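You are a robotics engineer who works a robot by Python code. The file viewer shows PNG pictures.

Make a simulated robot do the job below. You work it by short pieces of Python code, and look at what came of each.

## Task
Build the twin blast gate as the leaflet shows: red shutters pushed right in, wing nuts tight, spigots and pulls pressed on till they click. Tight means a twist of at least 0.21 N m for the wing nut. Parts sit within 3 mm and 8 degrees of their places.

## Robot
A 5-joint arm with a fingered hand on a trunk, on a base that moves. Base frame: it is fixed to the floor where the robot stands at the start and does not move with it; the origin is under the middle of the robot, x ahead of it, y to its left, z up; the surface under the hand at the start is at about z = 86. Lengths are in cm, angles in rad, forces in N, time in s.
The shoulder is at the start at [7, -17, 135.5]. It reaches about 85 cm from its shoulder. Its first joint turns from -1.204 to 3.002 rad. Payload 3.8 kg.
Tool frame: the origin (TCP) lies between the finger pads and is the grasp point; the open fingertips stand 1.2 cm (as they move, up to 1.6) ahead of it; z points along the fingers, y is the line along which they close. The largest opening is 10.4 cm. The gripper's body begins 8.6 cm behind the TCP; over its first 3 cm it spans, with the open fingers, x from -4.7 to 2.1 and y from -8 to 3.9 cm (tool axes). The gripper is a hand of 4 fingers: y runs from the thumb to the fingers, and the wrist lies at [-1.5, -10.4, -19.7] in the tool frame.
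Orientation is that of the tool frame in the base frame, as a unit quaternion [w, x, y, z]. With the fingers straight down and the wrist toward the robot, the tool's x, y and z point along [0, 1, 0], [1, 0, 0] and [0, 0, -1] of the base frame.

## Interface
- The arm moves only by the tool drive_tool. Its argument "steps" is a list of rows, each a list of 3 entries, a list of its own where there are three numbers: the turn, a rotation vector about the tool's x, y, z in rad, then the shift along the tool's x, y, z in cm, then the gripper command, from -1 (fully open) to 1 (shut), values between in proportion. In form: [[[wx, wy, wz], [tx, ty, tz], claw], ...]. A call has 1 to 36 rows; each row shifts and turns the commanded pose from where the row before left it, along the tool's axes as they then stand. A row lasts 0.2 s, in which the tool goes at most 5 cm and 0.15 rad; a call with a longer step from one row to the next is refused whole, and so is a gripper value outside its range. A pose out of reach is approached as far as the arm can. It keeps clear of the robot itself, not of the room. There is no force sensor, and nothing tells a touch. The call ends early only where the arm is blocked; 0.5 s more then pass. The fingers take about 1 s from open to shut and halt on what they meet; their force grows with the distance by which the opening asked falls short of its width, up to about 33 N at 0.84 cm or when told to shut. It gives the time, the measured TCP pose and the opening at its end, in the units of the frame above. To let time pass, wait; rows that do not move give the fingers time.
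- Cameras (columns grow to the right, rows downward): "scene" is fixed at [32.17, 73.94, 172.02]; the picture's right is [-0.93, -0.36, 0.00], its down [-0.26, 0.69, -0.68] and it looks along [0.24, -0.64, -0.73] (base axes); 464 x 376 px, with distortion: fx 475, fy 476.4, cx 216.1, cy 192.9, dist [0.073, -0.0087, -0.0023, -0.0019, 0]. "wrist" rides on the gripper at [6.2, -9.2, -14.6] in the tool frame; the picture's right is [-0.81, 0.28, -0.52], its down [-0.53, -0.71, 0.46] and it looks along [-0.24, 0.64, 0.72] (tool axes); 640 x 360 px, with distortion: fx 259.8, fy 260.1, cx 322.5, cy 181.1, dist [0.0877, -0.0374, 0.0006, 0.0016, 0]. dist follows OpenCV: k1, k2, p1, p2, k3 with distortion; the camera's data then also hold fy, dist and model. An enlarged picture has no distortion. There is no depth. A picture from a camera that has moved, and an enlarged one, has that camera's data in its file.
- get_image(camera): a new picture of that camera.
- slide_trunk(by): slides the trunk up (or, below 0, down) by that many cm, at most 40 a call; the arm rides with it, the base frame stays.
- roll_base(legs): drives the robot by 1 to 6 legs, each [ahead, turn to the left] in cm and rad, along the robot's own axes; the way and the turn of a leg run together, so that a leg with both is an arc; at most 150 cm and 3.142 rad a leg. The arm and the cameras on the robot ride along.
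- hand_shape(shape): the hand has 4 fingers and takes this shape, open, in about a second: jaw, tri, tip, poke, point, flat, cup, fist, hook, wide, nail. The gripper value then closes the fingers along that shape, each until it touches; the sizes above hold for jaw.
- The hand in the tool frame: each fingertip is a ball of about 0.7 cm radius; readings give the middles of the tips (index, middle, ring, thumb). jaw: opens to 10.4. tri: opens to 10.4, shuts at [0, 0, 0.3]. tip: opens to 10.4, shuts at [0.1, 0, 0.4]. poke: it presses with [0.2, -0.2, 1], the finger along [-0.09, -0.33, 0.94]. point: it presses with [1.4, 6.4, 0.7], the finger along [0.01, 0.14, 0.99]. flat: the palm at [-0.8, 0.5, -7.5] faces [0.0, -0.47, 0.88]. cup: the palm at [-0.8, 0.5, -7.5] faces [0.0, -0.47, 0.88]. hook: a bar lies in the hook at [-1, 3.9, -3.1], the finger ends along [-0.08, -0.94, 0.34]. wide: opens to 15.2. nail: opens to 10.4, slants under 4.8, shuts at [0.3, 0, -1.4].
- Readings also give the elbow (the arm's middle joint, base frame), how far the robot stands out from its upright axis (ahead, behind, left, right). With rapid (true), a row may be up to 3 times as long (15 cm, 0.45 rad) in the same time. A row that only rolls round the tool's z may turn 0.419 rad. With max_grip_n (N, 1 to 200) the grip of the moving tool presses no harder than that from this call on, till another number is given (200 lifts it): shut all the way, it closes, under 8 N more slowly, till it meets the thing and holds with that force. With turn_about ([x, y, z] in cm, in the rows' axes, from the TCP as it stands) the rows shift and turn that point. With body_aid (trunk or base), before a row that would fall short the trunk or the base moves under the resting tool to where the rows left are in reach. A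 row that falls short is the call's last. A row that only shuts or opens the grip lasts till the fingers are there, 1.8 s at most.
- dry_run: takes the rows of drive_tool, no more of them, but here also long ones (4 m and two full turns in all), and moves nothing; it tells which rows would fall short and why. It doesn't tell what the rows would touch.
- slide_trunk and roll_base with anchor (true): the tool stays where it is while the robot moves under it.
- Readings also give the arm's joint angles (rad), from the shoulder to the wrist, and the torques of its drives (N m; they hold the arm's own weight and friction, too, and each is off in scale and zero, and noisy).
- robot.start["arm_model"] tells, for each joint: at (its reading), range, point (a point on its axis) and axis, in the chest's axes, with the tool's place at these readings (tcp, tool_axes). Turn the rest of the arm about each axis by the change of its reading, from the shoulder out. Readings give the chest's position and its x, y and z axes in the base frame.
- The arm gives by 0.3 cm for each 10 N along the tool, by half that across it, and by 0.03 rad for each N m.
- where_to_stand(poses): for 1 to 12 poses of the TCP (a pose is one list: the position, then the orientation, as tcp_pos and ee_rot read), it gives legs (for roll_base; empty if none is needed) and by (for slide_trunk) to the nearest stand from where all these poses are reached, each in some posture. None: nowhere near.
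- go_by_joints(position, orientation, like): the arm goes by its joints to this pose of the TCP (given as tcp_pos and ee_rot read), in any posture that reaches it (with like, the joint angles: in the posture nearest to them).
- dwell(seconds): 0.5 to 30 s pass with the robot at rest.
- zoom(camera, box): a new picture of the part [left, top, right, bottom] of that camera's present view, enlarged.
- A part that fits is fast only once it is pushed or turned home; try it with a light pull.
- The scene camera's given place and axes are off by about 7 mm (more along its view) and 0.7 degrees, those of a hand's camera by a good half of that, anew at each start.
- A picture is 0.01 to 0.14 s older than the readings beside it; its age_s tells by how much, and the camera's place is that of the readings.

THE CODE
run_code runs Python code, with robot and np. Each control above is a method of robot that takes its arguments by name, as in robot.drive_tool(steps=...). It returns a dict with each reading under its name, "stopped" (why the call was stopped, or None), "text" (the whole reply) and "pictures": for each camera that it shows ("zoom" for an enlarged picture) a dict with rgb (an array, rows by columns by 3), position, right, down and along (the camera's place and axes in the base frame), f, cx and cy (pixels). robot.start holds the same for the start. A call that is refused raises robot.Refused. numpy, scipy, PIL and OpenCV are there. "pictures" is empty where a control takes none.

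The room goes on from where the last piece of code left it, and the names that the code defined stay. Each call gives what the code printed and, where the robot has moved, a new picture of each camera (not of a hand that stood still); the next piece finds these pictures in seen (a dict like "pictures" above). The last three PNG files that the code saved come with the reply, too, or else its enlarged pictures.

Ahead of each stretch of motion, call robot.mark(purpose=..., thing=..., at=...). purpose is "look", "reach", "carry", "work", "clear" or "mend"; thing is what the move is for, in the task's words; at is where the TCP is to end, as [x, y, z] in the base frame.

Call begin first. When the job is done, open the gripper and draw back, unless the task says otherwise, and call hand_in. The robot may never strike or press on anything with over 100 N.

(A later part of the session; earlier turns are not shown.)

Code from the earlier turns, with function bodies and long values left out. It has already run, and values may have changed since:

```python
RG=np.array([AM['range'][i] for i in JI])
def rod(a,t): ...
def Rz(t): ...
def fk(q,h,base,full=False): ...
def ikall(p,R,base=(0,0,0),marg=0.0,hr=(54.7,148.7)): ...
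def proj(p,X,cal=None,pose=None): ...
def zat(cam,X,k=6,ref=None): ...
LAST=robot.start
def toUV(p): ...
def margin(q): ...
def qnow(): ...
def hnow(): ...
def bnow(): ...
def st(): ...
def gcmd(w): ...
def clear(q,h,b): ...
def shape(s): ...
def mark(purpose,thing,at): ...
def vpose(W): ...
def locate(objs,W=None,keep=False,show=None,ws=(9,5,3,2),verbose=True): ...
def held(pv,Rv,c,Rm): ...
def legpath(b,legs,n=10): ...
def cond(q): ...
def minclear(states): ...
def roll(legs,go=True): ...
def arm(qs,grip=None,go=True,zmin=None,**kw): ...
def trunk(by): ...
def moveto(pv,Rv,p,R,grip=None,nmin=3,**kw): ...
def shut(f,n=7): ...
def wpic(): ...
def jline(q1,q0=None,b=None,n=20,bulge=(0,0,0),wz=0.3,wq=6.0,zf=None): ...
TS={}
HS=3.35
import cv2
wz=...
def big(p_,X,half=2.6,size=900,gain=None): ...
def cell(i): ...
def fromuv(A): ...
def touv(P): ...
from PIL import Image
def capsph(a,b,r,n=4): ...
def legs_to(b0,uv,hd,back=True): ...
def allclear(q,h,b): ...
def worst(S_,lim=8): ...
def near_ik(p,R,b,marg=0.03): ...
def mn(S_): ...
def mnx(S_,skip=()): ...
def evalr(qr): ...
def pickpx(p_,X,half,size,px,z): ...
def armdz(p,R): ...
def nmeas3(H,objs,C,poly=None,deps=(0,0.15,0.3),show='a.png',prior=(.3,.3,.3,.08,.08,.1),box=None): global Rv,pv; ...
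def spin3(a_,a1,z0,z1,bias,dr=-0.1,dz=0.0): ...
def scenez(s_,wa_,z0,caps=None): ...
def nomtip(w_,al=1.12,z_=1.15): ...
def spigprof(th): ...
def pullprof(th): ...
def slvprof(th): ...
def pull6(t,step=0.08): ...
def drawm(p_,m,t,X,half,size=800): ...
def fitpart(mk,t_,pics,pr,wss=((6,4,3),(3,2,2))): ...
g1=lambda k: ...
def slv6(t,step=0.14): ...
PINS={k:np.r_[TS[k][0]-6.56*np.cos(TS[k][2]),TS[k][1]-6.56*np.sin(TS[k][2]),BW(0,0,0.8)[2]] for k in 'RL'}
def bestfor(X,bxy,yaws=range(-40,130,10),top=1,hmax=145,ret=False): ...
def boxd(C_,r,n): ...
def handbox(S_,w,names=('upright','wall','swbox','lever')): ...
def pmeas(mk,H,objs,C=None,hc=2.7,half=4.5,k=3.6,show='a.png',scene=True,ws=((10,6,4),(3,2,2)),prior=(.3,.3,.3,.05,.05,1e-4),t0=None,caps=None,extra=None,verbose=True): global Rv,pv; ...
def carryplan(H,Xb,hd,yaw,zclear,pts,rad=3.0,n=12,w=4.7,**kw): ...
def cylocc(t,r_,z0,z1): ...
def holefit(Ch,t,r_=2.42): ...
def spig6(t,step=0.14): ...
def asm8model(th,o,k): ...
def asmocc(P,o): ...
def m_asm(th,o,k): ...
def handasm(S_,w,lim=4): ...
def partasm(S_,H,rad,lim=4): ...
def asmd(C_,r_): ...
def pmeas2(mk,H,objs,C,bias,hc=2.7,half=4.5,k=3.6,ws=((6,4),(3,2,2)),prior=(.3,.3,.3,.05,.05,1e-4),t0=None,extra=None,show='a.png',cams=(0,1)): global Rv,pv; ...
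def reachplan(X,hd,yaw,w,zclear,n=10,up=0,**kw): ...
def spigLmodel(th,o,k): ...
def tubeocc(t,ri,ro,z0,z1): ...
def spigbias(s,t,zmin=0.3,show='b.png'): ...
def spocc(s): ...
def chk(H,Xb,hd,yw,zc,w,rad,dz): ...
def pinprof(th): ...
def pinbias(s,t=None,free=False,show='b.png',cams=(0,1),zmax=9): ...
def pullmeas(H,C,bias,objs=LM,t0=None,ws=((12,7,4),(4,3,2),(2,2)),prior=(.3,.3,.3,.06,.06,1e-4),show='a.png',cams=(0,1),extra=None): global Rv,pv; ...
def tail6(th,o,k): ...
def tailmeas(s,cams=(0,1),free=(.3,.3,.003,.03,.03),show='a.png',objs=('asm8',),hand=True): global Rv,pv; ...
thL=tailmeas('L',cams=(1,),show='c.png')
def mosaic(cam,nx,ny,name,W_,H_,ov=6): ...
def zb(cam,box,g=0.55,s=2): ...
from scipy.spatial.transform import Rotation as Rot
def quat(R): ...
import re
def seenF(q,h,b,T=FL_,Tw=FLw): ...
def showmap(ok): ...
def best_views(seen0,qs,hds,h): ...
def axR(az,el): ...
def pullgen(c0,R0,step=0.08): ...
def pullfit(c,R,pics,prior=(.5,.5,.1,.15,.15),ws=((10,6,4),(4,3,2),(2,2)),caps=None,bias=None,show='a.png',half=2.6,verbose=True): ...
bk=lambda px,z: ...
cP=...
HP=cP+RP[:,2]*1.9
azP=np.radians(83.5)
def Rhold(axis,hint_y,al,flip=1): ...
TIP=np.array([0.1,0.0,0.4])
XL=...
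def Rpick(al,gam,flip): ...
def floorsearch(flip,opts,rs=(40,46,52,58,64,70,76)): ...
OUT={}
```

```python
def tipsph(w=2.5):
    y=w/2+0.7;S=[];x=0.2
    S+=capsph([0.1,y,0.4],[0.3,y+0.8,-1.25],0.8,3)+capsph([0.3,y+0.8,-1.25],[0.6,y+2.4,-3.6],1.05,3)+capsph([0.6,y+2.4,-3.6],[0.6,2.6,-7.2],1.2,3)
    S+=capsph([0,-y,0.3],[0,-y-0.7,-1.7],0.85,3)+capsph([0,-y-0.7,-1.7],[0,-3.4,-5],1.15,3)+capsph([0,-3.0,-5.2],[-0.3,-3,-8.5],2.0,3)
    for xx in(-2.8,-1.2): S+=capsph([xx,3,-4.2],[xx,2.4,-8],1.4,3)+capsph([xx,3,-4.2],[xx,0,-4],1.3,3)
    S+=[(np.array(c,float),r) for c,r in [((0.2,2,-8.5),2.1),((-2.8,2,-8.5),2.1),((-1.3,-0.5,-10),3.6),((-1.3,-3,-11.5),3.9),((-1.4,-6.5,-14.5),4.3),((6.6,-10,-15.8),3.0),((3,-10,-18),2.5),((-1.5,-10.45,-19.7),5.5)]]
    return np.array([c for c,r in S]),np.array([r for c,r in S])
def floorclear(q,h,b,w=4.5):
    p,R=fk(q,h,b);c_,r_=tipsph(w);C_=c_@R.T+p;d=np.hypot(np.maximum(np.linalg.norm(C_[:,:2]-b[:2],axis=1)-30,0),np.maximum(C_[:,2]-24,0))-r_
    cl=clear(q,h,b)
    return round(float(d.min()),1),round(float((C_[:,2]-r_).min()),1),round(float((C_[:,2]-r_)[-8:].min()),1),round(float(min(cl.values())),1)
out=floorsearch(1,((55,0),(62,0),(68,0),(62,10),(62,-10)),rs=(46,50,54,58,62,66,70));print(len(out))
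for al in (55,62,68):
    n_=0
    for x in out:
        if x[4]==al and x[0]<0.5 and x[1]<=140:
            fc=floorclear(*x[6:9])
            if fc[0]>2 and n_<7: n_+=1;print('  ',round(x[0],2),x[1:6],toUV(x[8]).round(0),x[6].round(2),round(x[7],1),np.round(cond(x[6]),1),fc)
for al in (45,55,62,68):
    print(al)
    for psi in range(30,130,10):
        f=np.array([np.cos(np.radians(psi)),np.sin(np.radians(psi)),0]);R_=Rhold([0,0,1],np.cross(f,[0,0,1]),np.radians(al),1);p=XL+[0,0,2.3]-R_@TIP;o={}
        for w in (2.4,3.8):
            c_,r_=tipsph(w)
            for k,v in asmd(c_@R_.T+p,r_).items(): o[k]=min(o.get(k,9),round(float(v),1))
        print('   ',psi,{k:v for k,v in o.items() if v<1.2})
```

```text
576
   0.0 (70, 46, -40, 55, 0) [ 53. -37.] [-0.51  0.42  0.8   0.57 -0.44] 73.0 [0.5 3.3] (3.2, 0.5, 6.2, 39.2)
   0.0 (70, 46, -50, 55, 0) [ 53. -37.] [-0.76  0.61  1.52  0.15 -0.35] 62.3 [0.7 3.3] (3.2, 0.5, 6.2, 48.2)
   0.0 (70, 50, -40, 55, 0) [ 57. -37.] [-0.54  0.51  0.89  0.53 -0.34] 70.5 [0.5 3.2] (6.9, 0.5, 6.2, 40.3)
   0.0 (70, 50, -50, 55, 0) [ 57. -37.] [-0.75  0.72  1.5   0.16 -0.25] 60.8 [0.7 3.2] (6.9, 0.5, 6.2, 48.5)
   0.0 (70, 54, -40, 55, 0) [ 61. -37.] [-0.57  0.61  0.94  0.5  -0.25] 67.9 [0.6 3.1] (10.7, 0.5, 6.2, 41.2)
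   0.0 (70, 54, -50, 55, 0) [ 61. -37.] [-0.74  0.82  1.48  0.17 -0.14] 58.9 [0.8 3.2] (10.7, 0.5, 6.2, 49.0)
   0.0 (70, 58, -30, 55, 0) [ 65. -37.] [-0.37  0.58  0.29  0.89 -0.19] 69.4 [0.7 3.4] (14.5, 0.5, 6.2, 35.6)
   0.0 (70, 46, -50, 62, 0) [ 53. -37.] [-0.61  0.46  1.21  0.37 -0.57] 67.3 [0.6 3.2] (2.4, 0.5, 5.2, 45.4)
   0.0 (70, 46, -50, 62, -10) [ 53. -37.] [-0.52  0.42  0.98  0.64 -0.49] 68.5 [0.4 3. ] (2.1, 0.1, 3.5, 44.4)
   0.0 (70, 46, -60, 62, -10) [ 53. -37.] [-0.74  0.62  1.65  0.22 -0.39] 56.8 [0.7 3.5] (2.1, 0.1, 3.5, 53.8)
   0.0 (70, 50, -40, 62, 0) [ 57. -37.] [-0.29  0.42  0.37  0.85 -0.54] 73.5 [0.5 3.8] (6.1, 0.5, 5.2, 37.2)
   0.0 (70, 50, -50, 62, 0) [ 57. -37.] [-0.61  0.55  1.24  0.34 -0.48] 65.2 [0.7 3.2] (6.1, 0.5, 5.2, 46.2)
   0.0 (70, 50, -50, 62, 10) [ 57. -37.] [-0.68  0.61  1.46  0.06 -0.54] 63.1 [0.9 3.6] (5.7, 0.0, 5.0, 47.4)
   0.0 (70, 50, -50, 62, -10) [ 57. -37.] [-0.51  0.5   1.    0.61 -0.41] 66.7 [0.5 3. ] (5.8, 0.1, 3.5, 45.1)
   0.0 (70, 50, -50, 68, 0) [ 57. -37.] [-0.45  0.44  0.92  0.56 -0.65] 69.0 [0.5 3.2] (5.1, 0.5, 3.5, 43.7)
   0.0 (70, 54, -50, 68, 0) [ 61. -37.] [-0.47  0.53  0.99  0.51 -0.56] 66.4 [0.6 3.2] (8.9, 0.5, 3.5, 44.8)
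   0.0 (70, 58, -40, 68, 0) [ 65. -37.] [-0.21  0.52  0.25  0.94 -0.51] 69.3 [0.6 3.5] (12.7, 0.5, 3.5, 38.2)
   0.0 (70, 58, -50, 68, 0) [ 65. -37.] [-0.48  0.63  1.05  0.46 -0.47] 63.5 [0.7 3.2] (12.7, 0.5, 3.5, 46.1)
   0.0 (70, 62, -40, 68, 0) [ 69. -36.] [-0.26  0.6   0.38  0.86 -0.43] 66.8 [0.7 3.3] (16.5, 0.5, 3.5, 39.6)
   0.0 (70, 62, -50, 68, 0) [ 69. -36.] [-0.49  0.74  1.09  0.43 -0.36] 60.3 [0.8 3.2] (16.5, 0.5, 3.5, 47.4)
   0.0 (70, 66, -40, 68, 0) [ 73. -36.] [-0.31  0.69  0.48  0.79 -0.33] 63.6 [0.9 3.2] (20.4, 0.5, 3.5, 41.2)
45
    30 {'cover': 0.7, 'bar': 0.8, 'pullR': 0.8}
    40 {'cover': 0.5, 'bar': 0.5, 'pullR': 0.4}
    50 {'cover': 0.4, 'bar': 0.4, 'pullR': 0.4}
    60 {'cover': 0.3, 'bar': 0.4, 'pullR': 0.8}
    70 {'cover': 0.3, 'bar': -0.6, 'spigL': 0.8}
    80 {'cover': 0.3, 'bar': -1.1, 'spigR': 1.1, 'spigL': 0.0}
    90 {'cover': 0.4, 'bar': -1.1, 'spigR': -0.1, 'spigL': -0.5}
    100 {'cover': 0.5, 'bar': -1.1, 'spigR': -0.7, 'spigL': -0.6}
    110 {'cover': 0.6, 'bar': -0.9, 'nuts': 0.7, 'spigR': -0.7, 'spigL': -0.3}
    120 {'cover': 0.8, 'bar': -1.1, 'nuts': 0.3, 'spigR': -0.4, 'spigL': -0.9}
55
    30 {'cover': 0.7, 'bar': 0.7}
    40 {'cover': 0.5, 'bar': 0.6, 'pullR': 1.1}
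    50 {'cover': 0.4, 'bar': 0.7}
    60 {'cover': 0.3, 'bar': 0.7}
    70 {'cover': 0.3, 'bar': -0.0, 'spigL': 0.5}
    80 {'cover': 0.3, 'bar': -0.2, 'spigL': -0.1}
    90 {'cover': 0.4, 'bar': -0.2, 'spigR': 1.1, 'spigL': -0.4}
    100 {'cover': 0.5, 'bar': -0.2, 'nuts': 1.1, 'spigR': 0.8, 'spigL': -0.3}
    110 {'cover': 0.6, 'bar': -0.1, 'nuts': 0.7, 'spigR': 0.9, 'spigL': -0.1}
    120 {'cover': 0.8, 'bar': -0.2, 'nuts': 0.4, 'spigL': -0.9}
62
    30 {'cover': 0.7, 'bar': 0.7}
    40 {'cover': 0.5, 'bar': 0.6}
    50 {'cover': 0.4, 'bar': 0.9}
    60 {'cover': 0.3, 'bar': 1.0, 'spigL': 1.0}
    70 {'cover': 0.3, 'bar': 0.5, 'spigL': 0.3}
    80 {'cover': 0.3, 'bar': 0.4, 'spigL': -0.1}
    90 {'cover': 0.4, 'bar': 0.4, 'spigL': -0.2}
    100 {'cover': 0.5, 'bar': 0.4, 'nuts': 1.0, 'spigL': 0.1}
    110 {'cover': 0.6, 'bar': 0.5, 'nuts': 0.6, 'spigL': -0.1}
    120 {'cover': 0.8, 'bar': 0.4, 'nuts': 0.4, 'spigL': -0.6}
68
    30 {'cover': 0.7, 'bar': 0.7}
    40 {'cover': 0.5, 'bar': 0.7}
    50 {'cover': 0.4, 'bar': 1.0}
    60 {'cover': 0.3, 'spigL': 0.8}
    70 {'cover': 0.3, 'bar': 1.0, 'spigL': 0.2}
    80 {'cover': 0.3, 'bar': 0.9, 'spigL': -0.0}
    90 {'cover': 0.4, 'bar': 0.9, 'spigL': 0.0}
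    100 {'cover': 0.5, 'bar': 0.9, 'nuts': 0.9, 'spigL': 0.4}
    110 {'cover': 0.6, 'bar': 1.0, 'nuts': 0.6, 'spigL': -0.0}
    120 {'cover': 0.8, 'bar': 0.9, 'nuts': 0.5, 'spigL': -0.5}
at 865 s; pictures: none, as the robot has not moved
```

```python
AL=58;b0=bnow();res=[]
for d in range(14,40,2):
    for a in range(10,70,5):
        b=legpath(b0,[(-d,np.radians(a))],2)[-1];R_=Rpick(AL,0,1)
        for q,h in ikall(HP-R_@TIP,R_,b,marg=0.1,hr=(58,110)):
            s_,c=cond(q);fc=floorclear(q,h,b)
            if fc[0]>5: res.append((6*max(0,0.25-margin(q))/0.2+s_+0.2*c+0.01*d+0.003*a,d,a,q,h,b,fc))
res.sort(key=lambda x:x[0])
for x in res[:8]: print(round(x[0],2),x[1:3],toUV(x[5]).round(0),round(np.degrees(x[5][2])),x[3].round(2),round(x[4],1),np.round(cond(x[3]),1),x[6])
r2=[]
for u in range(36,70,4):
  for v in (-31,-36,-41,-46):
    for hd in range(-40,20,5):
        b=np.r_[fromuv([u,v,0])[0,:2],np.radians(hd)];psi=45
        f=np.array([np.cos(np.radians(psi)),np.sin(np.radians(psi)),0]);R_=Rhold([0,0,1],np.cross(f,[0,0,1]),np.radians(AL),1)
        for q,h in ikall(XL+[0,0,2.3]-R_@TIP,R_,b,marg=0.1,hr=(100,142)):
            s_,c=cond(q);r2.append((6*max(0,0.2-margin(q))/0.2+s_+0.2*c,u,v,hd,q,h))
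r2.sort(key=lambda x:x[0])
for x in r2[:10]: print(round(x[0],2),x[1:4],x[4].round(2),round(x[5],1),np.round(cond(x[4]),1))
```

```text
2.72 (32, 45) [ 59. -57.] -30 [-0.01  0.39  0.28  0.59 -0.47] 75.0 [0.5 7.5] (6.4, 0.5, 5.9, 49.6)
2.91 (34, 45) [ 60. -59.] -30 [-0.05  0.41  0.43  0.48 -0.44] 74.0 [0.8 8.1] (7.7, 0.5, 5.9, 51.9)
3.07 (30, 40) [ 59. -55.] -35 [-0.25  0.42  0.83  0.29 -0.44] 71.7 [1.2 7.3] (6.2, 0.5, 5.9, 52.7)
3.11 (28, 35) [ 59. -53.] -40 [-0.46  0.53  1.35  0.   -0.36] 64.1 [1.5 6. ] (5.9, 0.5, 5.9, 56.9)
3.36 (32, 40) [ 60. -57.] -35 [-0.3   0.47  1.    0.16 -0.39] 69.0 [1.4 7.8] (7.5, 0.5, 5.9, 55.5)
3.44 (36, 45) [ 61. -61.] -30 [-0.1   0.44  0.6   0.35 -0.41] 72.4 [1.2 8.9] (9.1, 0.5, 5.9, 54.4)
3.63 (30, 35) [ 60. -54.] -40 [-0.49  0.61  1.49 -0.11 -0.28] 60.5 [1.9 6.7] (7.2, 0.5, 5.9, 59.8)
3.94 (34, 40) [ 62. -58.] -35 [-0.35  0.54  1.19  0.02 -0.32] 65.3 [1.8 8.6] (8.9, 0.5, 5.9, 58.7)
1.34 (68, -36, -5) [-0.72  1.2   1.09  0.41  2.06] 141.3 [0.8 2.9]
1.43 (68, -31, -15) [-0.76  1.32  1.32  0.32  2.06] 138.5 [0.9 2.9]
1.46 (64, -31, -15) [-0.77  1.28  1.46  0.18  2.02] 139.8 [0.9 2.9]
1.46 (68, -36, -10) [-0.74  1.33  1.24  0.34  2.13] 137.8 [0.9 3. ]
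1.48 (64, -36, -10) [-0.74  1.29  1.37  0.2   2.09] 139.2 [0.9 2.8]
1.49 (68, -41, -5) [-0.73  1.34  1.13  0.37  2.21] 136.6 [0.9 3.1]
1.51 (64, -41, -5) [-0.73  1.31  1.27  0.23  2.17] 138.3 [0.9 2.9]
1.53 (64, -46, 5) [-0.69  1.2   1.    0.36  2.18] 140.6 [0.9 3. ]
1.53 (64, -46, 0) [-0.72  1.33  1.16  0.28  2.25] 137.0 [0.9 3.1]
1.54 (64, -31, -20) [-0.77  1.43  1.58  0.12  2.11] 135.6 [1.  2.9]
at 865 s; pictures: none, as the robot has not moved
```

```python
UV1=(64,-35);bxy=fromuv([*UV1,0])[0,:2];R_=Rpick(AL,0,1)
for hd in (-55,-50,-45,-40):
    b=np.r_[bxy,np.radians(hd)]
    for q,h in ikall(HP-R_@TIP,R_,b,marg=0.1,hr=(56,110)): print(hd,q.round(2),round(h,1),np.round(cond(q),1),floorclear(q,h,b))
for o in bestfor(XL+[0,0,2.05],bxy,yaws=range(30,70,10),top=5): print(round(o[0],2),round(o[1]),o[2],o[3].round(2),round(o[4],1),np.round(cond(o[3]),2))
b=np.r_[bxy,np.radians(-47)];legs=legs_to(bnow(),UV1,-47);print([(round(d,1),round(np.degrees(a))) for d,a in legs]);roll(legs,go=False)
q,h=min(ikall(HP-R_@TIP,R_,b,marg=0.1,hr=(56,110)),key=lambda x:np.linalg.norm(x[0]-qnow()))
Q=jline(q,b=b,n=16,wz=0.1,wq=15);S_=[(x,hnow(),b) for x in Q];print(minclear(S_),min(clear(*s)['table'] for s in S_),[(Rz(b[2]).T@(fk(*s)[0]-[*bxy,0])).round(0).tolist() for s in S_[::3]])
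rows=arm(Q,go=False)
S_=[(q,x,b) for x in np.linspace(hnow(),h,20)];print(minclear(S_),min(clear(*s)['table'] for s in S_))
```

```text
-50 [-0.68  0.82  1.33  0.29 -0.18] 59.5 [0.7 3. ] (13.8, 0.5, 5.9, 47.0)
-45 [-0.61  0.71  1.07  0.45 -0.23] 63.9 [0.6 3. ] (13.8, 0.5, 5.9, 43.2)
-40 [-0.5   0.62  0.76  0.63 -0.27] 67.5 [0.7 3. ] (13.8, 0.5, 5.9, 39.4)
0.87 -17 30 [-0.93  1.91  1.36  0.7   1.23] 129.3 [1.13 3.43]
0.94 -12 30 [-0.97  1.78  1.3   0.7   1.17] 133.0 [0.9  3.31]
1.13 -17 40 [-0.94  1.96  1.29  0.86  1.13] 127.6 [1.26 3.67]
1.46 -7 30 [-1.    1.65  1.24  0.71  1.11] 135.9 [0.73 3.28]
1.63 -22 30 [-0.86  2.04  1.4   0.73  1.31] 124.5 [1.52 3.76]
[(0, -24), (np.float64(-22.6), 0), (0, 52)]
roll clearance 46.100972212143986 upright -31.52898606143294
(np.float64(47.520515209398155), 'upright') 27.348682928856608 [[36.0, -31.0, 104.0], [34.0, -35.0, 101.0], [32.0, -40.0, 97.0], [30.0, -44.0, 93.0], [27.0, -48.0, 88.0], [24.0, -51.0, 82.0]]
12 rows ({}, 'tcp z 82.5..105.7')
dry: every row is in reach
(np.float64(51.07148024652274), 'upright') 33.721473802970614
at 865 s; pictures: scene, wrist
```

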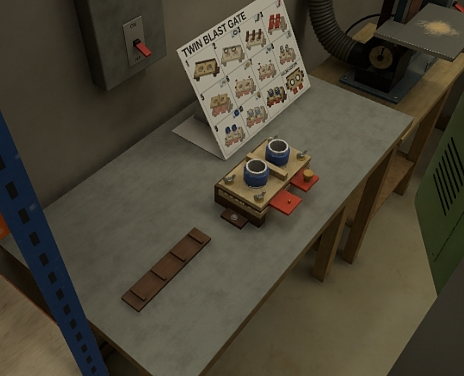

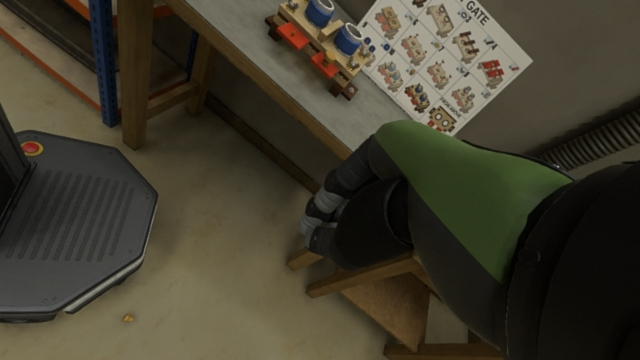

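```python
UV1=(62,-35);legs=legs_to(bnow(),UV1,-45)
mark('mend','pull',HP-R_@TIP)
roll(legs);shape('tip');print(np.array(LAST['fingertips']))
q,h=min(ikall(HP-R_@TIP,R_,bnow(),marg=0.1,hr=(56,110)),key=lambda x:np.linalg.norm(x[0]-qnow()))
arm(jline(q,n=16,wz=0.1,wq=15),grip=gcmd(4.4));st();print(q,h)
assert np.abs(q-qnow()).max()<0.06
trunk(-35);trunk(h+12-hnow());st();print(np.array(LAST['fingertips']))
W=wpic();locate.W=W;pv,Rv=vpose(W)
p_=wz(W,HP,4);im,M=big(p_,HP,5,800)
for X in (HP,cP): cv2.circle(im,tuple((proj(p_,X)@M[:,:2].T+M[:,2])[0].astype(int).tolist()),4,(0,255,0),-1)
Image.fromarray(im).save('a.png')
```

```text
[[ 0.07  5.66  0.27]
 [-0.91 -0.63 -4.4 ]
 [-2.51 -0.69 -5.57]
 [-0.03 -5.65  0.31]]
t 875.1 tcp [-5.11  7.39 79.47] ypr [ -6.317   0.236 -40.784] w 4.35 q [-0.609  0.667  1.061  0.454 -0.274] h 142.98 base [ 15.89  58.42 -44.87] moderr [-0.263  0.049 -0.087] [ 0.001 -0.001 -0.001] tq [-2.87  9.75  1.74  0.56  0.29]
[-0.6    0.659  1.046  0.464 -0.279] 65.31389428480966
t 883.6 tcp [-5.15  7.26 13.73] ypr [ -6.602   0.29  -40.968] w 4.35 q [-0.604  0.663  1.051  0.459 -0.278] h 77.45 base [ 15.79  58.41 -44.87] moderr [-0.123 -0.083 -0.152] [-0.     0.    -0.003] tq [-2.06  8.91  1.32  0.64  0.21]
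[[ 0.07  2.99  0.37]
 [-0.95 -0.45 -4.67]
 [-2.44 -0.68 -5.51]
 [-0.01 -3.02  0.39]]
at 884 s; pictures: scene, wrist, a.png
```

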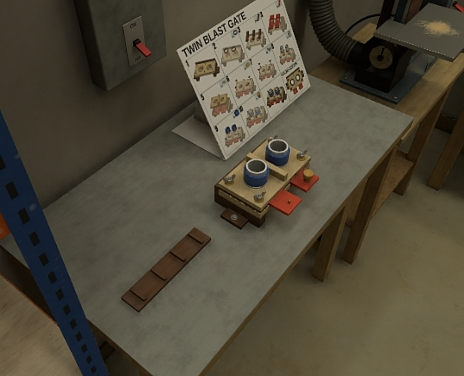

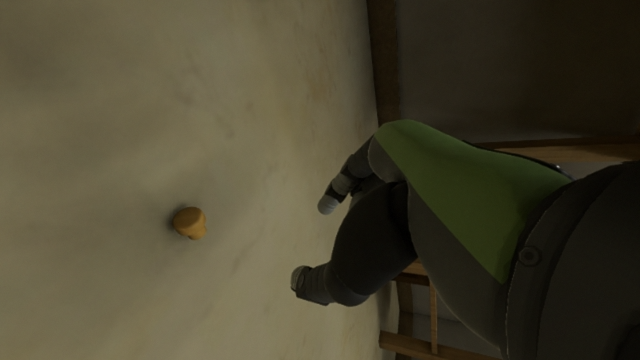

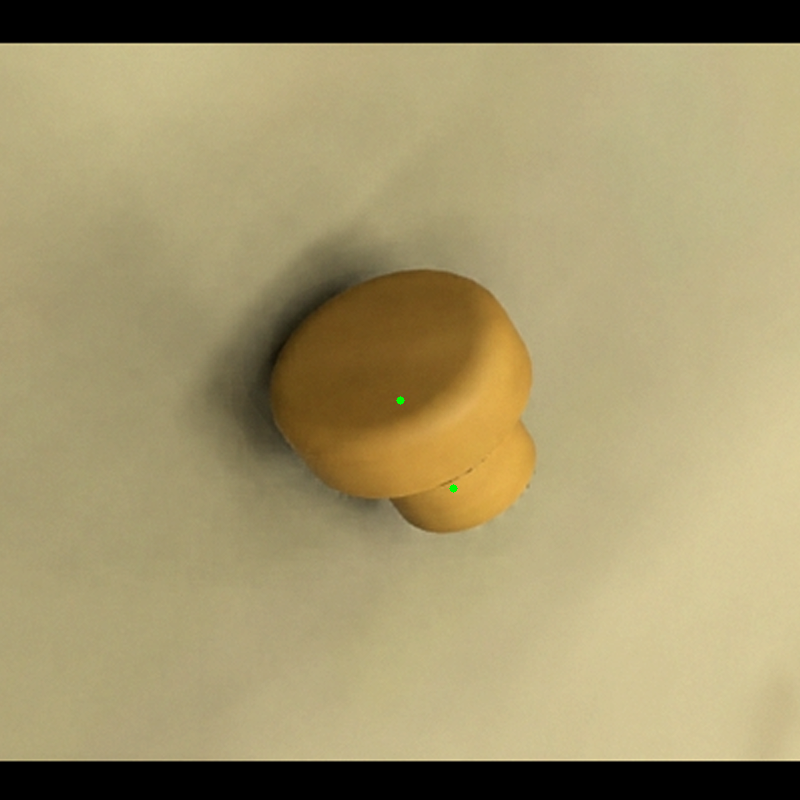

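```python
R0=axR(azP,np.radians(16.5));c0=HP-R0[:,2]*1.9;c0[2]=0.77
cP,RP=pullfit(c0,R0,[wz(W,HP,5)],prior=(.5,.5,.02,.03,.15),ws=((16,10,6),(4,3,2),(2,2)),half=2.8)
HP=cP+RP[:,2]*1.9;TIP=np.array([0.03,0,0.38]);print(HP-(pv+Rv@TIP),Rv.T@RP[:,2],np.degrees(np.arcsin(-(Rv.T@RP[:,2])[2])))
```

```text
fit [-5.005  5.305  0.77   0.    -0.   ] n 143 med 0.19 inl 1.0
base [-5.01  5.31  0.77] head [-4.79  7.12  1.27] az 83.2 el 15.3
[  0.294   0.131 -12.203] [ 0.557  0.004 -0.831] 56.17402267587789
at 884 s; pictures: a.png
```

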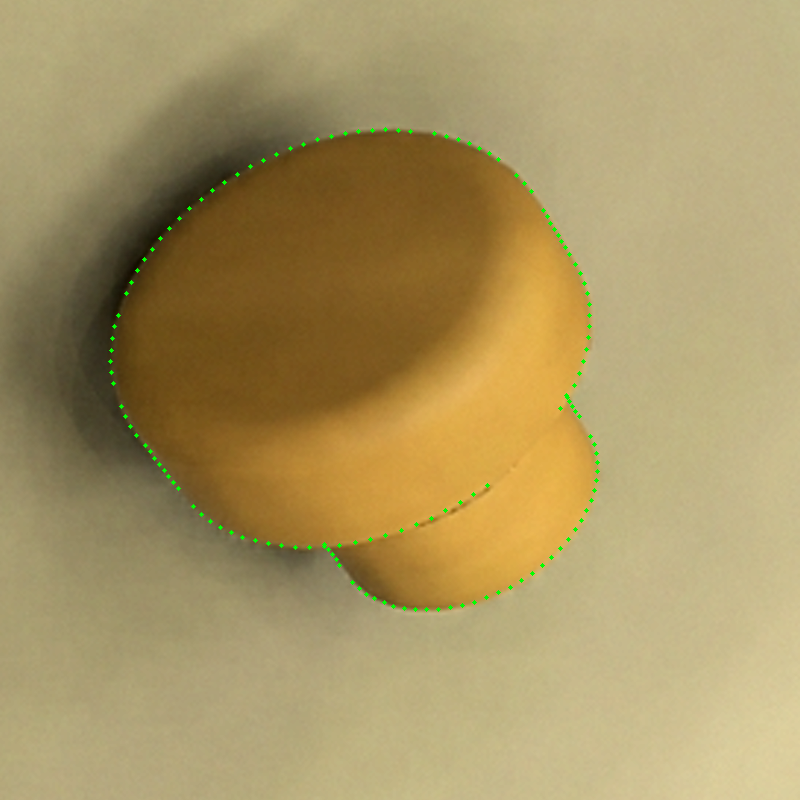

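```python
pA=wz(W,HP,5)
dz=moveto(pv,Rv,HP-Rv@TIP,Rv);trunk(dz+2.5);st();print(np.array(LAST['fingertips']))
W=wpic();locate.W=W;pv,Rv=vpose(W);pB=wz(W,HP,5)
ft=np.array(LAST['fingertips']);thumb=lambda ft:[(pv+Rv@ft[3],pv+Rv@(ft[3]+[0,-0.7,-2.0]),0.9),(pv+Rv@(ft[3]+[0,-0.7,-2.0]),pv+Rv@np.array([0,-2.8,-5]),1.1)]
c2,R2=pullfit(cP,RP,[pB],prior=(.5,.5,.02,.03,.15),ws=((16,10,6),(4,3,2),(2,2)),half=2.8,caps=[thumb(ft)])
print(c2+R2[:,2]*1.9-(pv+Rv@TIP),Rv.T@R2[:,2])
c3,R3=pullfit(cP,RP,[pB],prior=(1,1,1,.03,.15),ws=((16,10,6),(4,3,2),(2,2)),half=2.8,caps=[thumb(ft)],show=None)
print(c3+R3[:,2]*1.9-(pv+Rv@TIP),Rv.T@R3[:,2])
```

```text
t 886.2 tcp [-4.76  7.53  4.15] ypr [ -6.424   0.276 -40.891] w 4.35 q [-0.604  0.658  1.061  0.449 -0.283] h 67.64 base [ 15.75  58.39 -44.87] moderr [-0.044  0.067  0.152] [ 0.001 -0.    -0.   ] tq [-2.01  8.82  1.3   0.72  0.22]
[[ 0.07  2.99  0.37]
 [-0.95 -0.45 -4.67]
 [-2.44 -0.68 -5.51]
 [-0.01 -3.02  0.39]]
fit [-5.005  5.324  0.74  -0.    -0.   ] n 125 med 0.19 inl 1.0
base [-5.01  5.32  0.74] head [-4.79  7.14  1.26] az 83.2 el 15.8
[-0.058 -0.023 -2.55 ] [ 0.551  0.005 -0.834]
fit [-5.005  5.324  0.74  -0.    -0.   ] n 125 med 0.19 inl 1.0
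base [-5.01  5.32  0.74] head [-4.79  7.14  1.26] az 83.2 el 15.8
[-0.057 -0.023 -2.55 ] [ 0.551  0.005 -0.835]
at 886 s; pictures: scene, wrist, a.png
```

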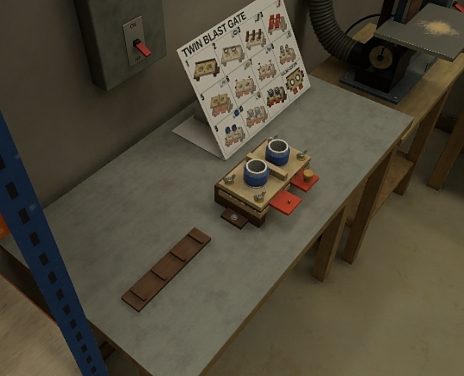

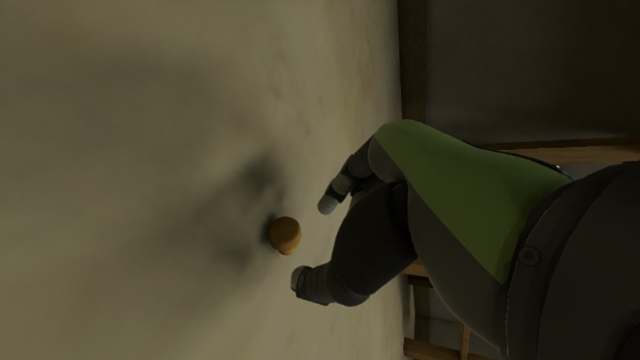

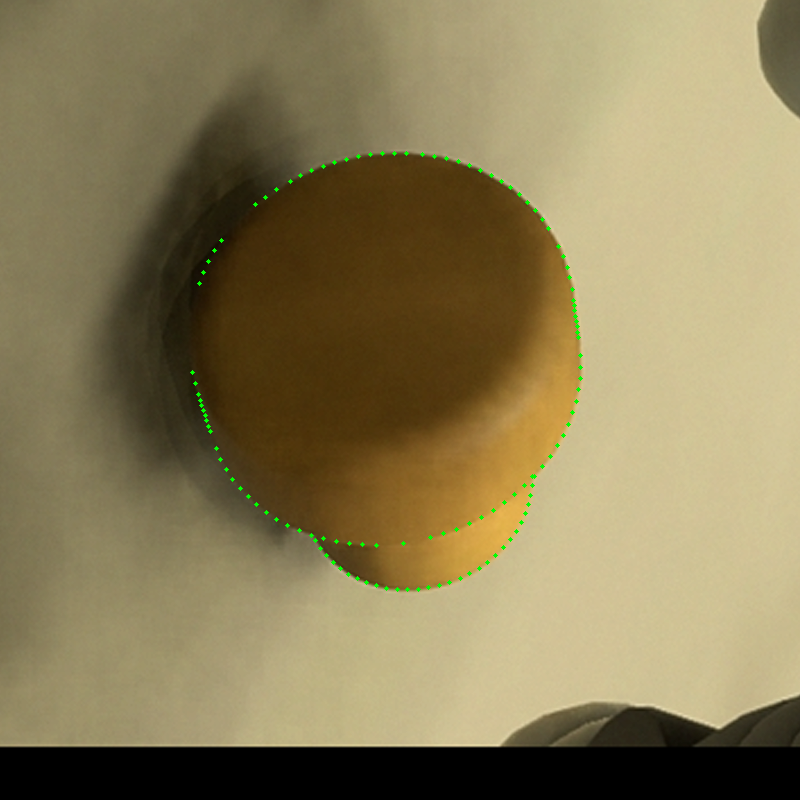

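```python
cP,RP=c2,R2
trunk(-2.55);st()
W=wpic();locate.W=W;pv,Rv=vpose(W);ft=np.array(LAST['fingertips'])
c2,R2=pullfit(cP,RP,[wz(W,HP,5)],prior=(.5,.5,.1,.03,.05),ws=((10,6),(4,3,2),(2,2)),half=2.8,caps=[thumb(ft)],show='b.png')
e=Rv.T@(c2+R2[:,2]*1.9-pv)-TIP;print(e,R2.T@Rv@e)
assert np.abs(e).max()<0.22
shut(5,6);st();ft=np.array(LAST['fingertips']);print(ft)
W=wpic();locate.W=W;pv,Rv=vpose(W)
c2,R2=pullfit(c2,R2,[wz(W,HP,5)],prior=(.3,.3,.1,.1,.1),ws=((12,8,5),(4,3,2),(2,2)),half=2.8,caps=[thumb(ft)])
H=held(pv,Rv,c2,R2);print(H[0],H[1][:,2],((pv+ft@Rv.T-c2)@R2)[[0,3]])
```

```text
t 887.2 tcp [-4.61  7.39  1.46] ypr [ -6.424   0.276 -40.891] w 4.35 q [-0.604  0.66   1.061  0.449 -0.281] h 65.05 base [ 15.65  58.38 -44.87] moderr [0.238 0.02  0.   ] [ 0.001 -0.    -0.   ] tq [-2.8   8.63  1.4   0.67  0.23]
fit [-5.156  5.38   0.671  0.008 -0.03 ] n 86 med 0.21 inl 0.94
base [-5.16  5.38  0.67] head [-4.95  7.19  1.2 ] az 83.4 el 16.1
[ 0.006 -0.109 -0.036] [0.109 0.015 0.033]
t 889.3 tcp [-4.61  7.43  1.43] ypr [ -6.424   0.276 -40.891] w 2.07 q [-0.604  0.658  1.061  0.449 -0.283] h 65.06 base [ 15.65  58.37 -44.87] moderr [ 0.206 -0.013  0.012] [ 0.001 -0.    -0.   ] tq [-2.51  9.21  1.58  0.61  0.27]
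[[-0.02  1.71  0.45]
 [-0.94 -0.43 -5.5 ]
 [-2.44 -0.74 -6.34]
 [-0.02 -1.84  0.35]]
fit [-5.168  5.382  0.733 -0.001 -0.   ] n 60 med 0.29 inl 0.98
base [-5.17  5.38  0.73] head [-5.    7.21  1.23] az 84.7 el 15.1
[-1.094 -0.117  1.889] [ 0.561 -0.021 -0.827] [[-1.864 -0.088  1.755]
 [ 1.683 -0.018  1.912]]
at 889 s; pictures: scene, wrist, b.png, a.png
```

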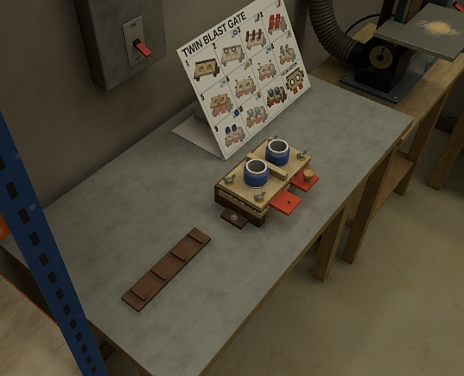

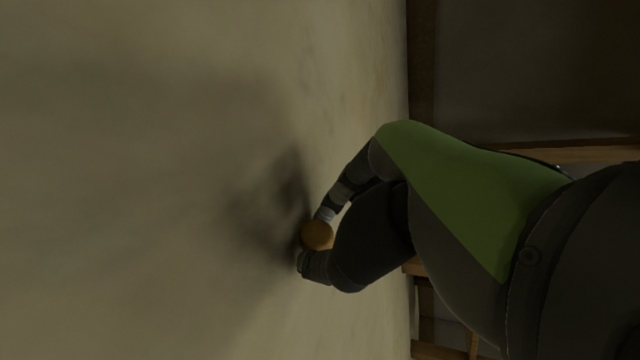

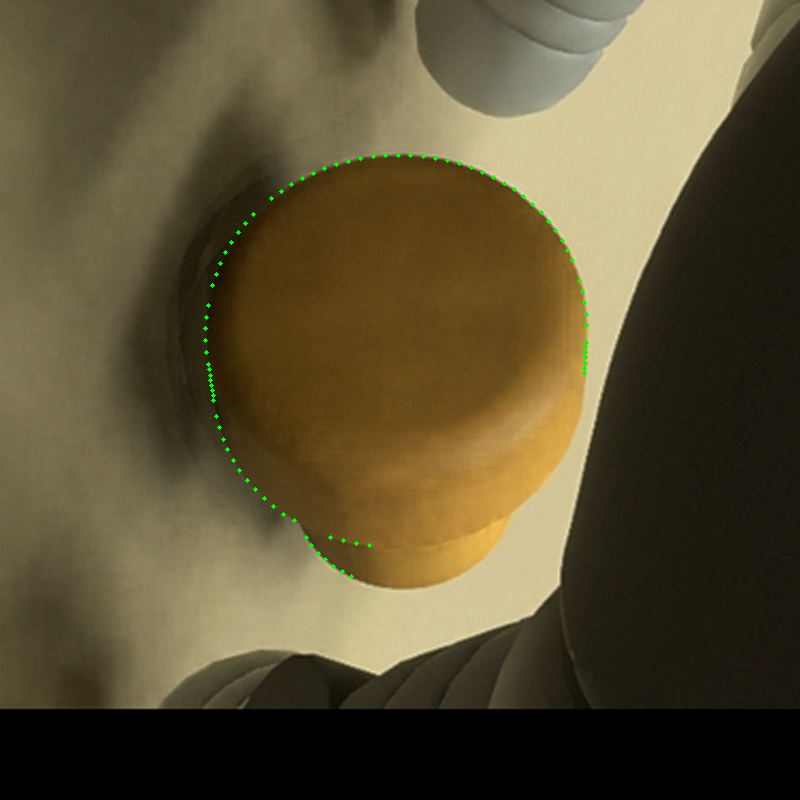

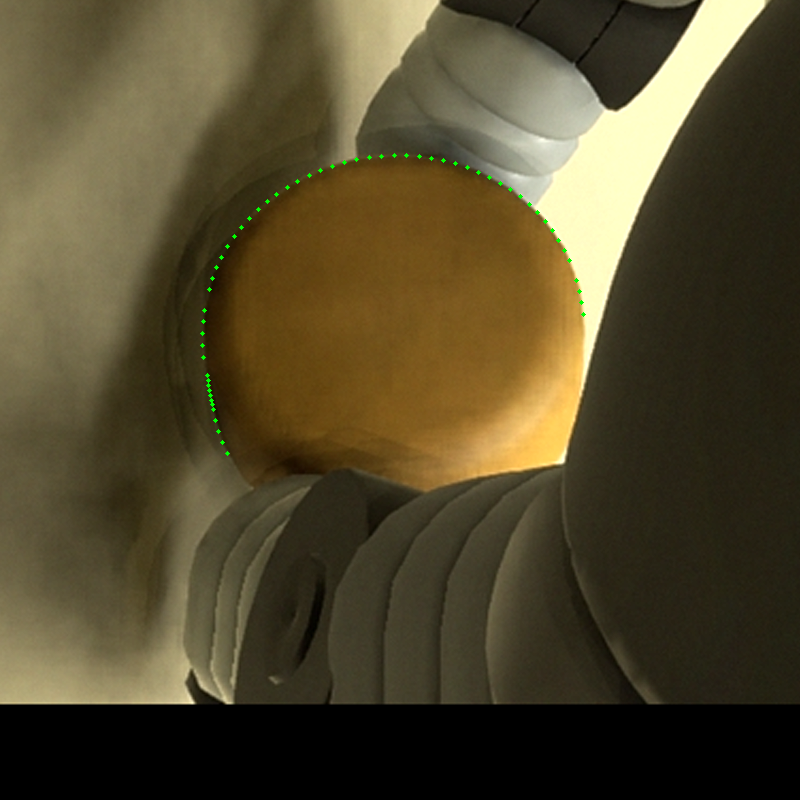

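```python
def Rpin(H,psi):
    f=np.array([np.cos(np.radians(psi)),np.sin(np.radians(psi)),0]);z=H[1][:,2];al=np.arcsin(-z[2]);R0=Rhold([0,0,1],np.cross(f,[0,0,1]),al,1)
    zz=R0@z;ax=np.cross(zz,[0,0,1]);return rod(ax/(np.linalg.norm(ax)+1e-12),np.arcsin(np.linalg.norm(ax)))@R0
Rp=Rpin(H,45);mark('mend','pull',XL+[0,0,0.4]-Rp@H[0])
trunk(10);w_=LAST['grip_width'];print(w_);assert w_>1.7
trunk(35);trunk(141-hnow());st()
W=wpic();locate.W=W;pv,Rv=vpose(W);ft=np.array(LAST['fingertips'])
c2,R2=pullfit(pv+Rv@H[0],Rv@H[1],[wz(W,pv+Rv@TIP,5)],prior=(.3,.3,.3,.03,.03),ws=((12,8,5),(4,3,2),(2,2)),half=2.8,caps=[thumb(ft)])
print(held(pv,Rv,c2,R2)[0],(Rv.T@R2)[:,2])
for psi in (40,45,50,55):
  for hd in (-25,-20,-15,-10,-5):
    b=np.r_[bnow()[:2],np.radians(hd)];Rp=Rpin(H,psi)
    for q,h in ikall(XL+[0,0,0.4]-Rp@H[0],Rp,b,marg=0.08,hr=(100,143.5)): print(psi,hd,q.round(2),round(h,1),np.round(cond(q),1))
```

```text
2.07
t 899.4 tcp [-4.73  7.46 77.24] ypr [ -6.394   0.199 -40.962] w 2.05 q [-0.604  0.658  1.061  0.449 -0.281] h 140.95 base [ 15.63  58.42 -44.87] moderr [ 0.103 -0.04  -0.064] [-0.001 -0.     0.001] tq [-3.09  9.59  1.98  0.56  0.32]
fit [-5.121  5.419 76.553  0.004 -0.023] n 62 med 0.19 inl 0.97
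base [-5.12  5.42 76.55] head [-4.81  7.22 77.06] az 80.1 el 15.4
[-1.095 -0.203  1.872] [ 0.555  0.057 -0.83 ]
40 -25 [-0.72  1.73  1.77 -0.03  2.45] 127.0 [1.2 3.5]
40 -20 [-0.75  1.54  1.68 -0.02  2.32] 132.0 [1.1 3.3]
40 -15 [-0.75  1.37  1.57  0.03  2.2 ] 136.7 [1.  3.1]
40 -10 [-0.73  1.2   1.43  0.1   2.1 ] 141.2 [1. 3.]
45 -25 [-0.72  1.75  1.72  0.08  2.41] 126.3 [1.2 3.3]
45 -20 [-0.75  1.57  1.64  0.09  2.29] 131.3 [1.1 3. ]
45 -15 [-0.76  1.41  1.53  0.13  2.18] 135.9 [1.  2.8]
45 -10 [-0.75  1.26  1.41  0.2   2.09] 140.1 [0.9 2.9]
50 -25 [-0.72  1.77  1.67  0.19  2.37] 125.4 [1.3 3.2]
50 -20 [-0.75  1.6   1.59  0.2   2.26] 130.5 [1.1 3. ]
50 -15 [-0.77  1.45  1.5   0.23  2.16] 134.9 [1.  2.9]
50 -10 [-0.77  1.3   1.38  0.29  2.08] 138.9 [0.8 2.9]
50 -5 [-0.75  1.17  1.24  0.36  2.01] 142.6 [0.7 2.9]
55 -25 [-0.71  1.8   1.62  0.3   2.34] 124.3 [1.3 3.3]
55 -20 [-0.76  1.64  1.55  0.31  2.23] 129.5 [1.1 3. ]
55 -15 [-0.78  1.49  1.46  0.33  2.14] 133.9 [1.  2.9]
55 -10 [-0.79  1.35  1.35  0.38  2.06] 137.7 [0.8 2.9]
55 -5 [-0.78  1.22  1.22  0.45  2.  ] 141.2 [0.7 2.9]
at 899 s; pictures: scene, wrist, a.png
```

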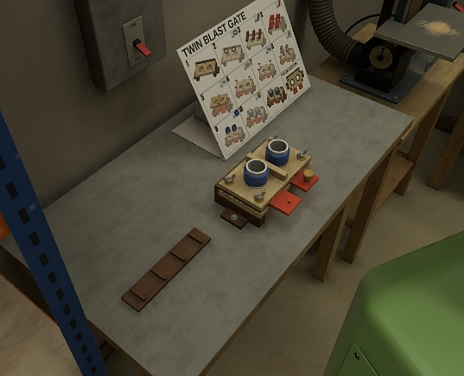

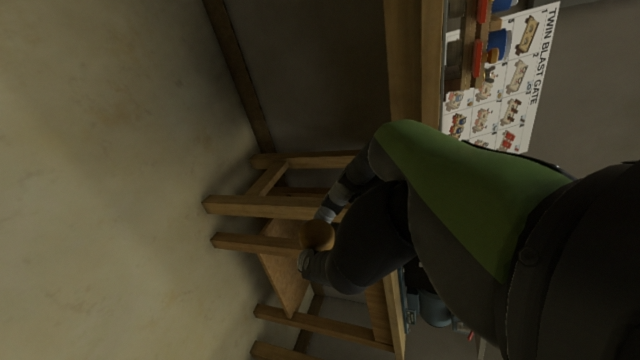

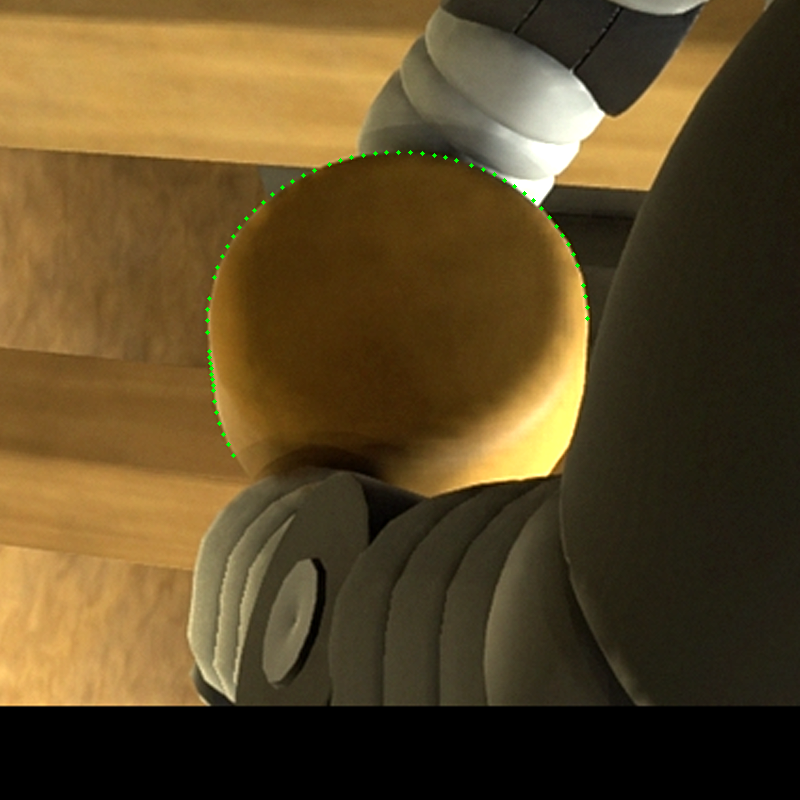

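```python
zax=(H[1][:,2]+(Rv.T@R2)[:,2]);zax/=np.linalg.norm(zax);ax_=np.cross(H[1][:,2],zax);H=(0.5*(H[0]+held(pv,Rv,c2,R2)[0]),Rot.from_rotvec(ax_).as_matrix()@H[1])
PSI=50;Rp=Rpin(H,PSI);bP=np.r_[bnow()[:2],np.radians(-13)]
q,h=min(ikall(XL+[0,0,0.4]-Rp@H[0],Rp,bP,marg=0.08,hr=(100,143.5)),key=lambda x:np.linalg.norm(x[0]-qnow()));print(q,h)
def tipasm(S_,w,lim=4):
    c_,r_=tipsph(w);o={}
    for s in S_:
        p_,R1=fk(*s)
        for k,v in asmd(c_@R1.T+p_,r_).items(): o[k]=min(o.get(k,99),round(float(v),1))
    return {k:v for k,v in o.items() if v<lim}
hh=max(hnow(),h+4.5);Q=jline(q,n=16,wz=0.1,wq=15);legs=[(0,bP[2]-bnow()[2])]
S_=[(x,hh,bnow()) for x in Q];print(hh,minclear(S_),min(clear(*s)['table'] for s in S_),[touv(fk(*s)[0])[0].round(0).tolist() for s in S_[::3]])
S_=[(q,hh,bb) for bb in legpath(bnow(),legs,30)];print(minclear(S_),min(clear(*s)['table'] for s in S_),tipasm(S_,2.4),partasm(S_,H,0.8))
S_=[(q,x,bP) for x in np.linspace(hh,h,8)];print(tipasm(S_,2.4),tipasm(S_,3.6))
rows=arm(Q,go=False)
```

```text
[-0.744  1.341  1.45   0.243  2.064] 137.1054277761654
141.6054277761654 (np.float64(45.520673067442836), 'sandtab') 28.56977357668753 [[7.0, -38.0, 79.0], [5.0, -35.0, 82.0], [4.0, -32.0, 86.0], [3.0, -29.0, 91.0], [1.0, -26.0, 95.0], [0.0, -23.0, 99.0]]
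(np.float64(22.07384292988146), 'leaflet') 15.221199850423357 {'spigL': 3.6} {}
{'cover': 0.7, 'bar': 1.1, 'tails': 1.4, 'nuts': 3.3, 'spigR': 3.8, 'spigL': 2.4, 'pullR': 1.4} {'cover': 0.4, 'bar': 0.9, 'tails': 1.4, 'nuts': 3.2, 'spigR': 3.3, 'spigL': 2.0, 'pullR': 1.4}
16 rows ({}, 'tcp z 77.3..98.1')
dry: every row is in reach
at 899 s; pictures: scene, wrist
```

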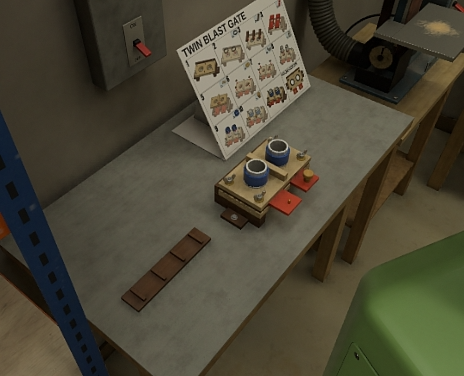

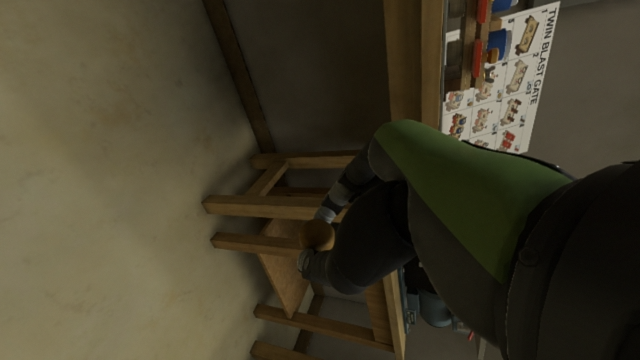

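```python
S_=[(q,hnow(),bb) for bb in legpath(bnow(),legs,30)];print(tipasm(S_,2.4),partasm(S_,H,0.8))
arm(Q);st();assert np.abs(q-qnow()).max()<0.06 and LAST['grip_width']>1.7
roll(legs);st()
PULLS=['R'];locate.W=wpic();pv,Rv=vpose(locate.W)
TS['L']=np.r_[thL[:2],thL[3]];PINS['L']=np.r_[TS['L'][0]-6.56*np.cos(TS['L'][2]),TS['L'][1]-6.56*np.sin(TS['L'][2]),PINS['L'][2]]
thL=tailmeas('L',cams=(1,),show='c.png',hand=False)
X=PINS['L']+[0,0,3]
Image.fromarray(np.hstack([big(s,X,5,800)[0] for s in (wz(locate.W,X,3.5),zat('scene',X,6))])).save('a.png')
```

```text
{'bar': 3.6, 'spigL': 3.4} {'cover': 3.7}
t 903.1 tcp [ 7.65 -4.27 98.02] ypr [-71.849  -1.203  34.066] w 2.05 q [-0.738  1.333  1.445  0.25   2.056] h 141.06 base [ 15.71  58.42 -44.87] moderr [ 0.019  0.042 -0.123] [ 0.001  0.003 -0.   ] tq [ 3.61 11.65  0.46  0.2   0.19]
t 905.2 tcp [41.94  0.76 98.14] ypr [-39.711  -1.179  34.257] w 1.94 q [-0.74   1.339  1.445  0.255  2.059] h 140.91 base [ 15.73   58.4   -13.044] moderr [-0.066 -0.114  0.017] [ 0.001  0.    -0.001] tq [ 3.68 11.24  0.09  0.35  0.18]
fit [47.919 -0.852 90.849 -0.305  0.001] n 108 med 0.08 inl 1.0
L centre [-2.816  4.339  0.   ] yaw 0.49 pitch 0.06 pin [-9.375  4.283  0.807]
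at 905 s; pictures: scene, wrist, c.png, a.png
```

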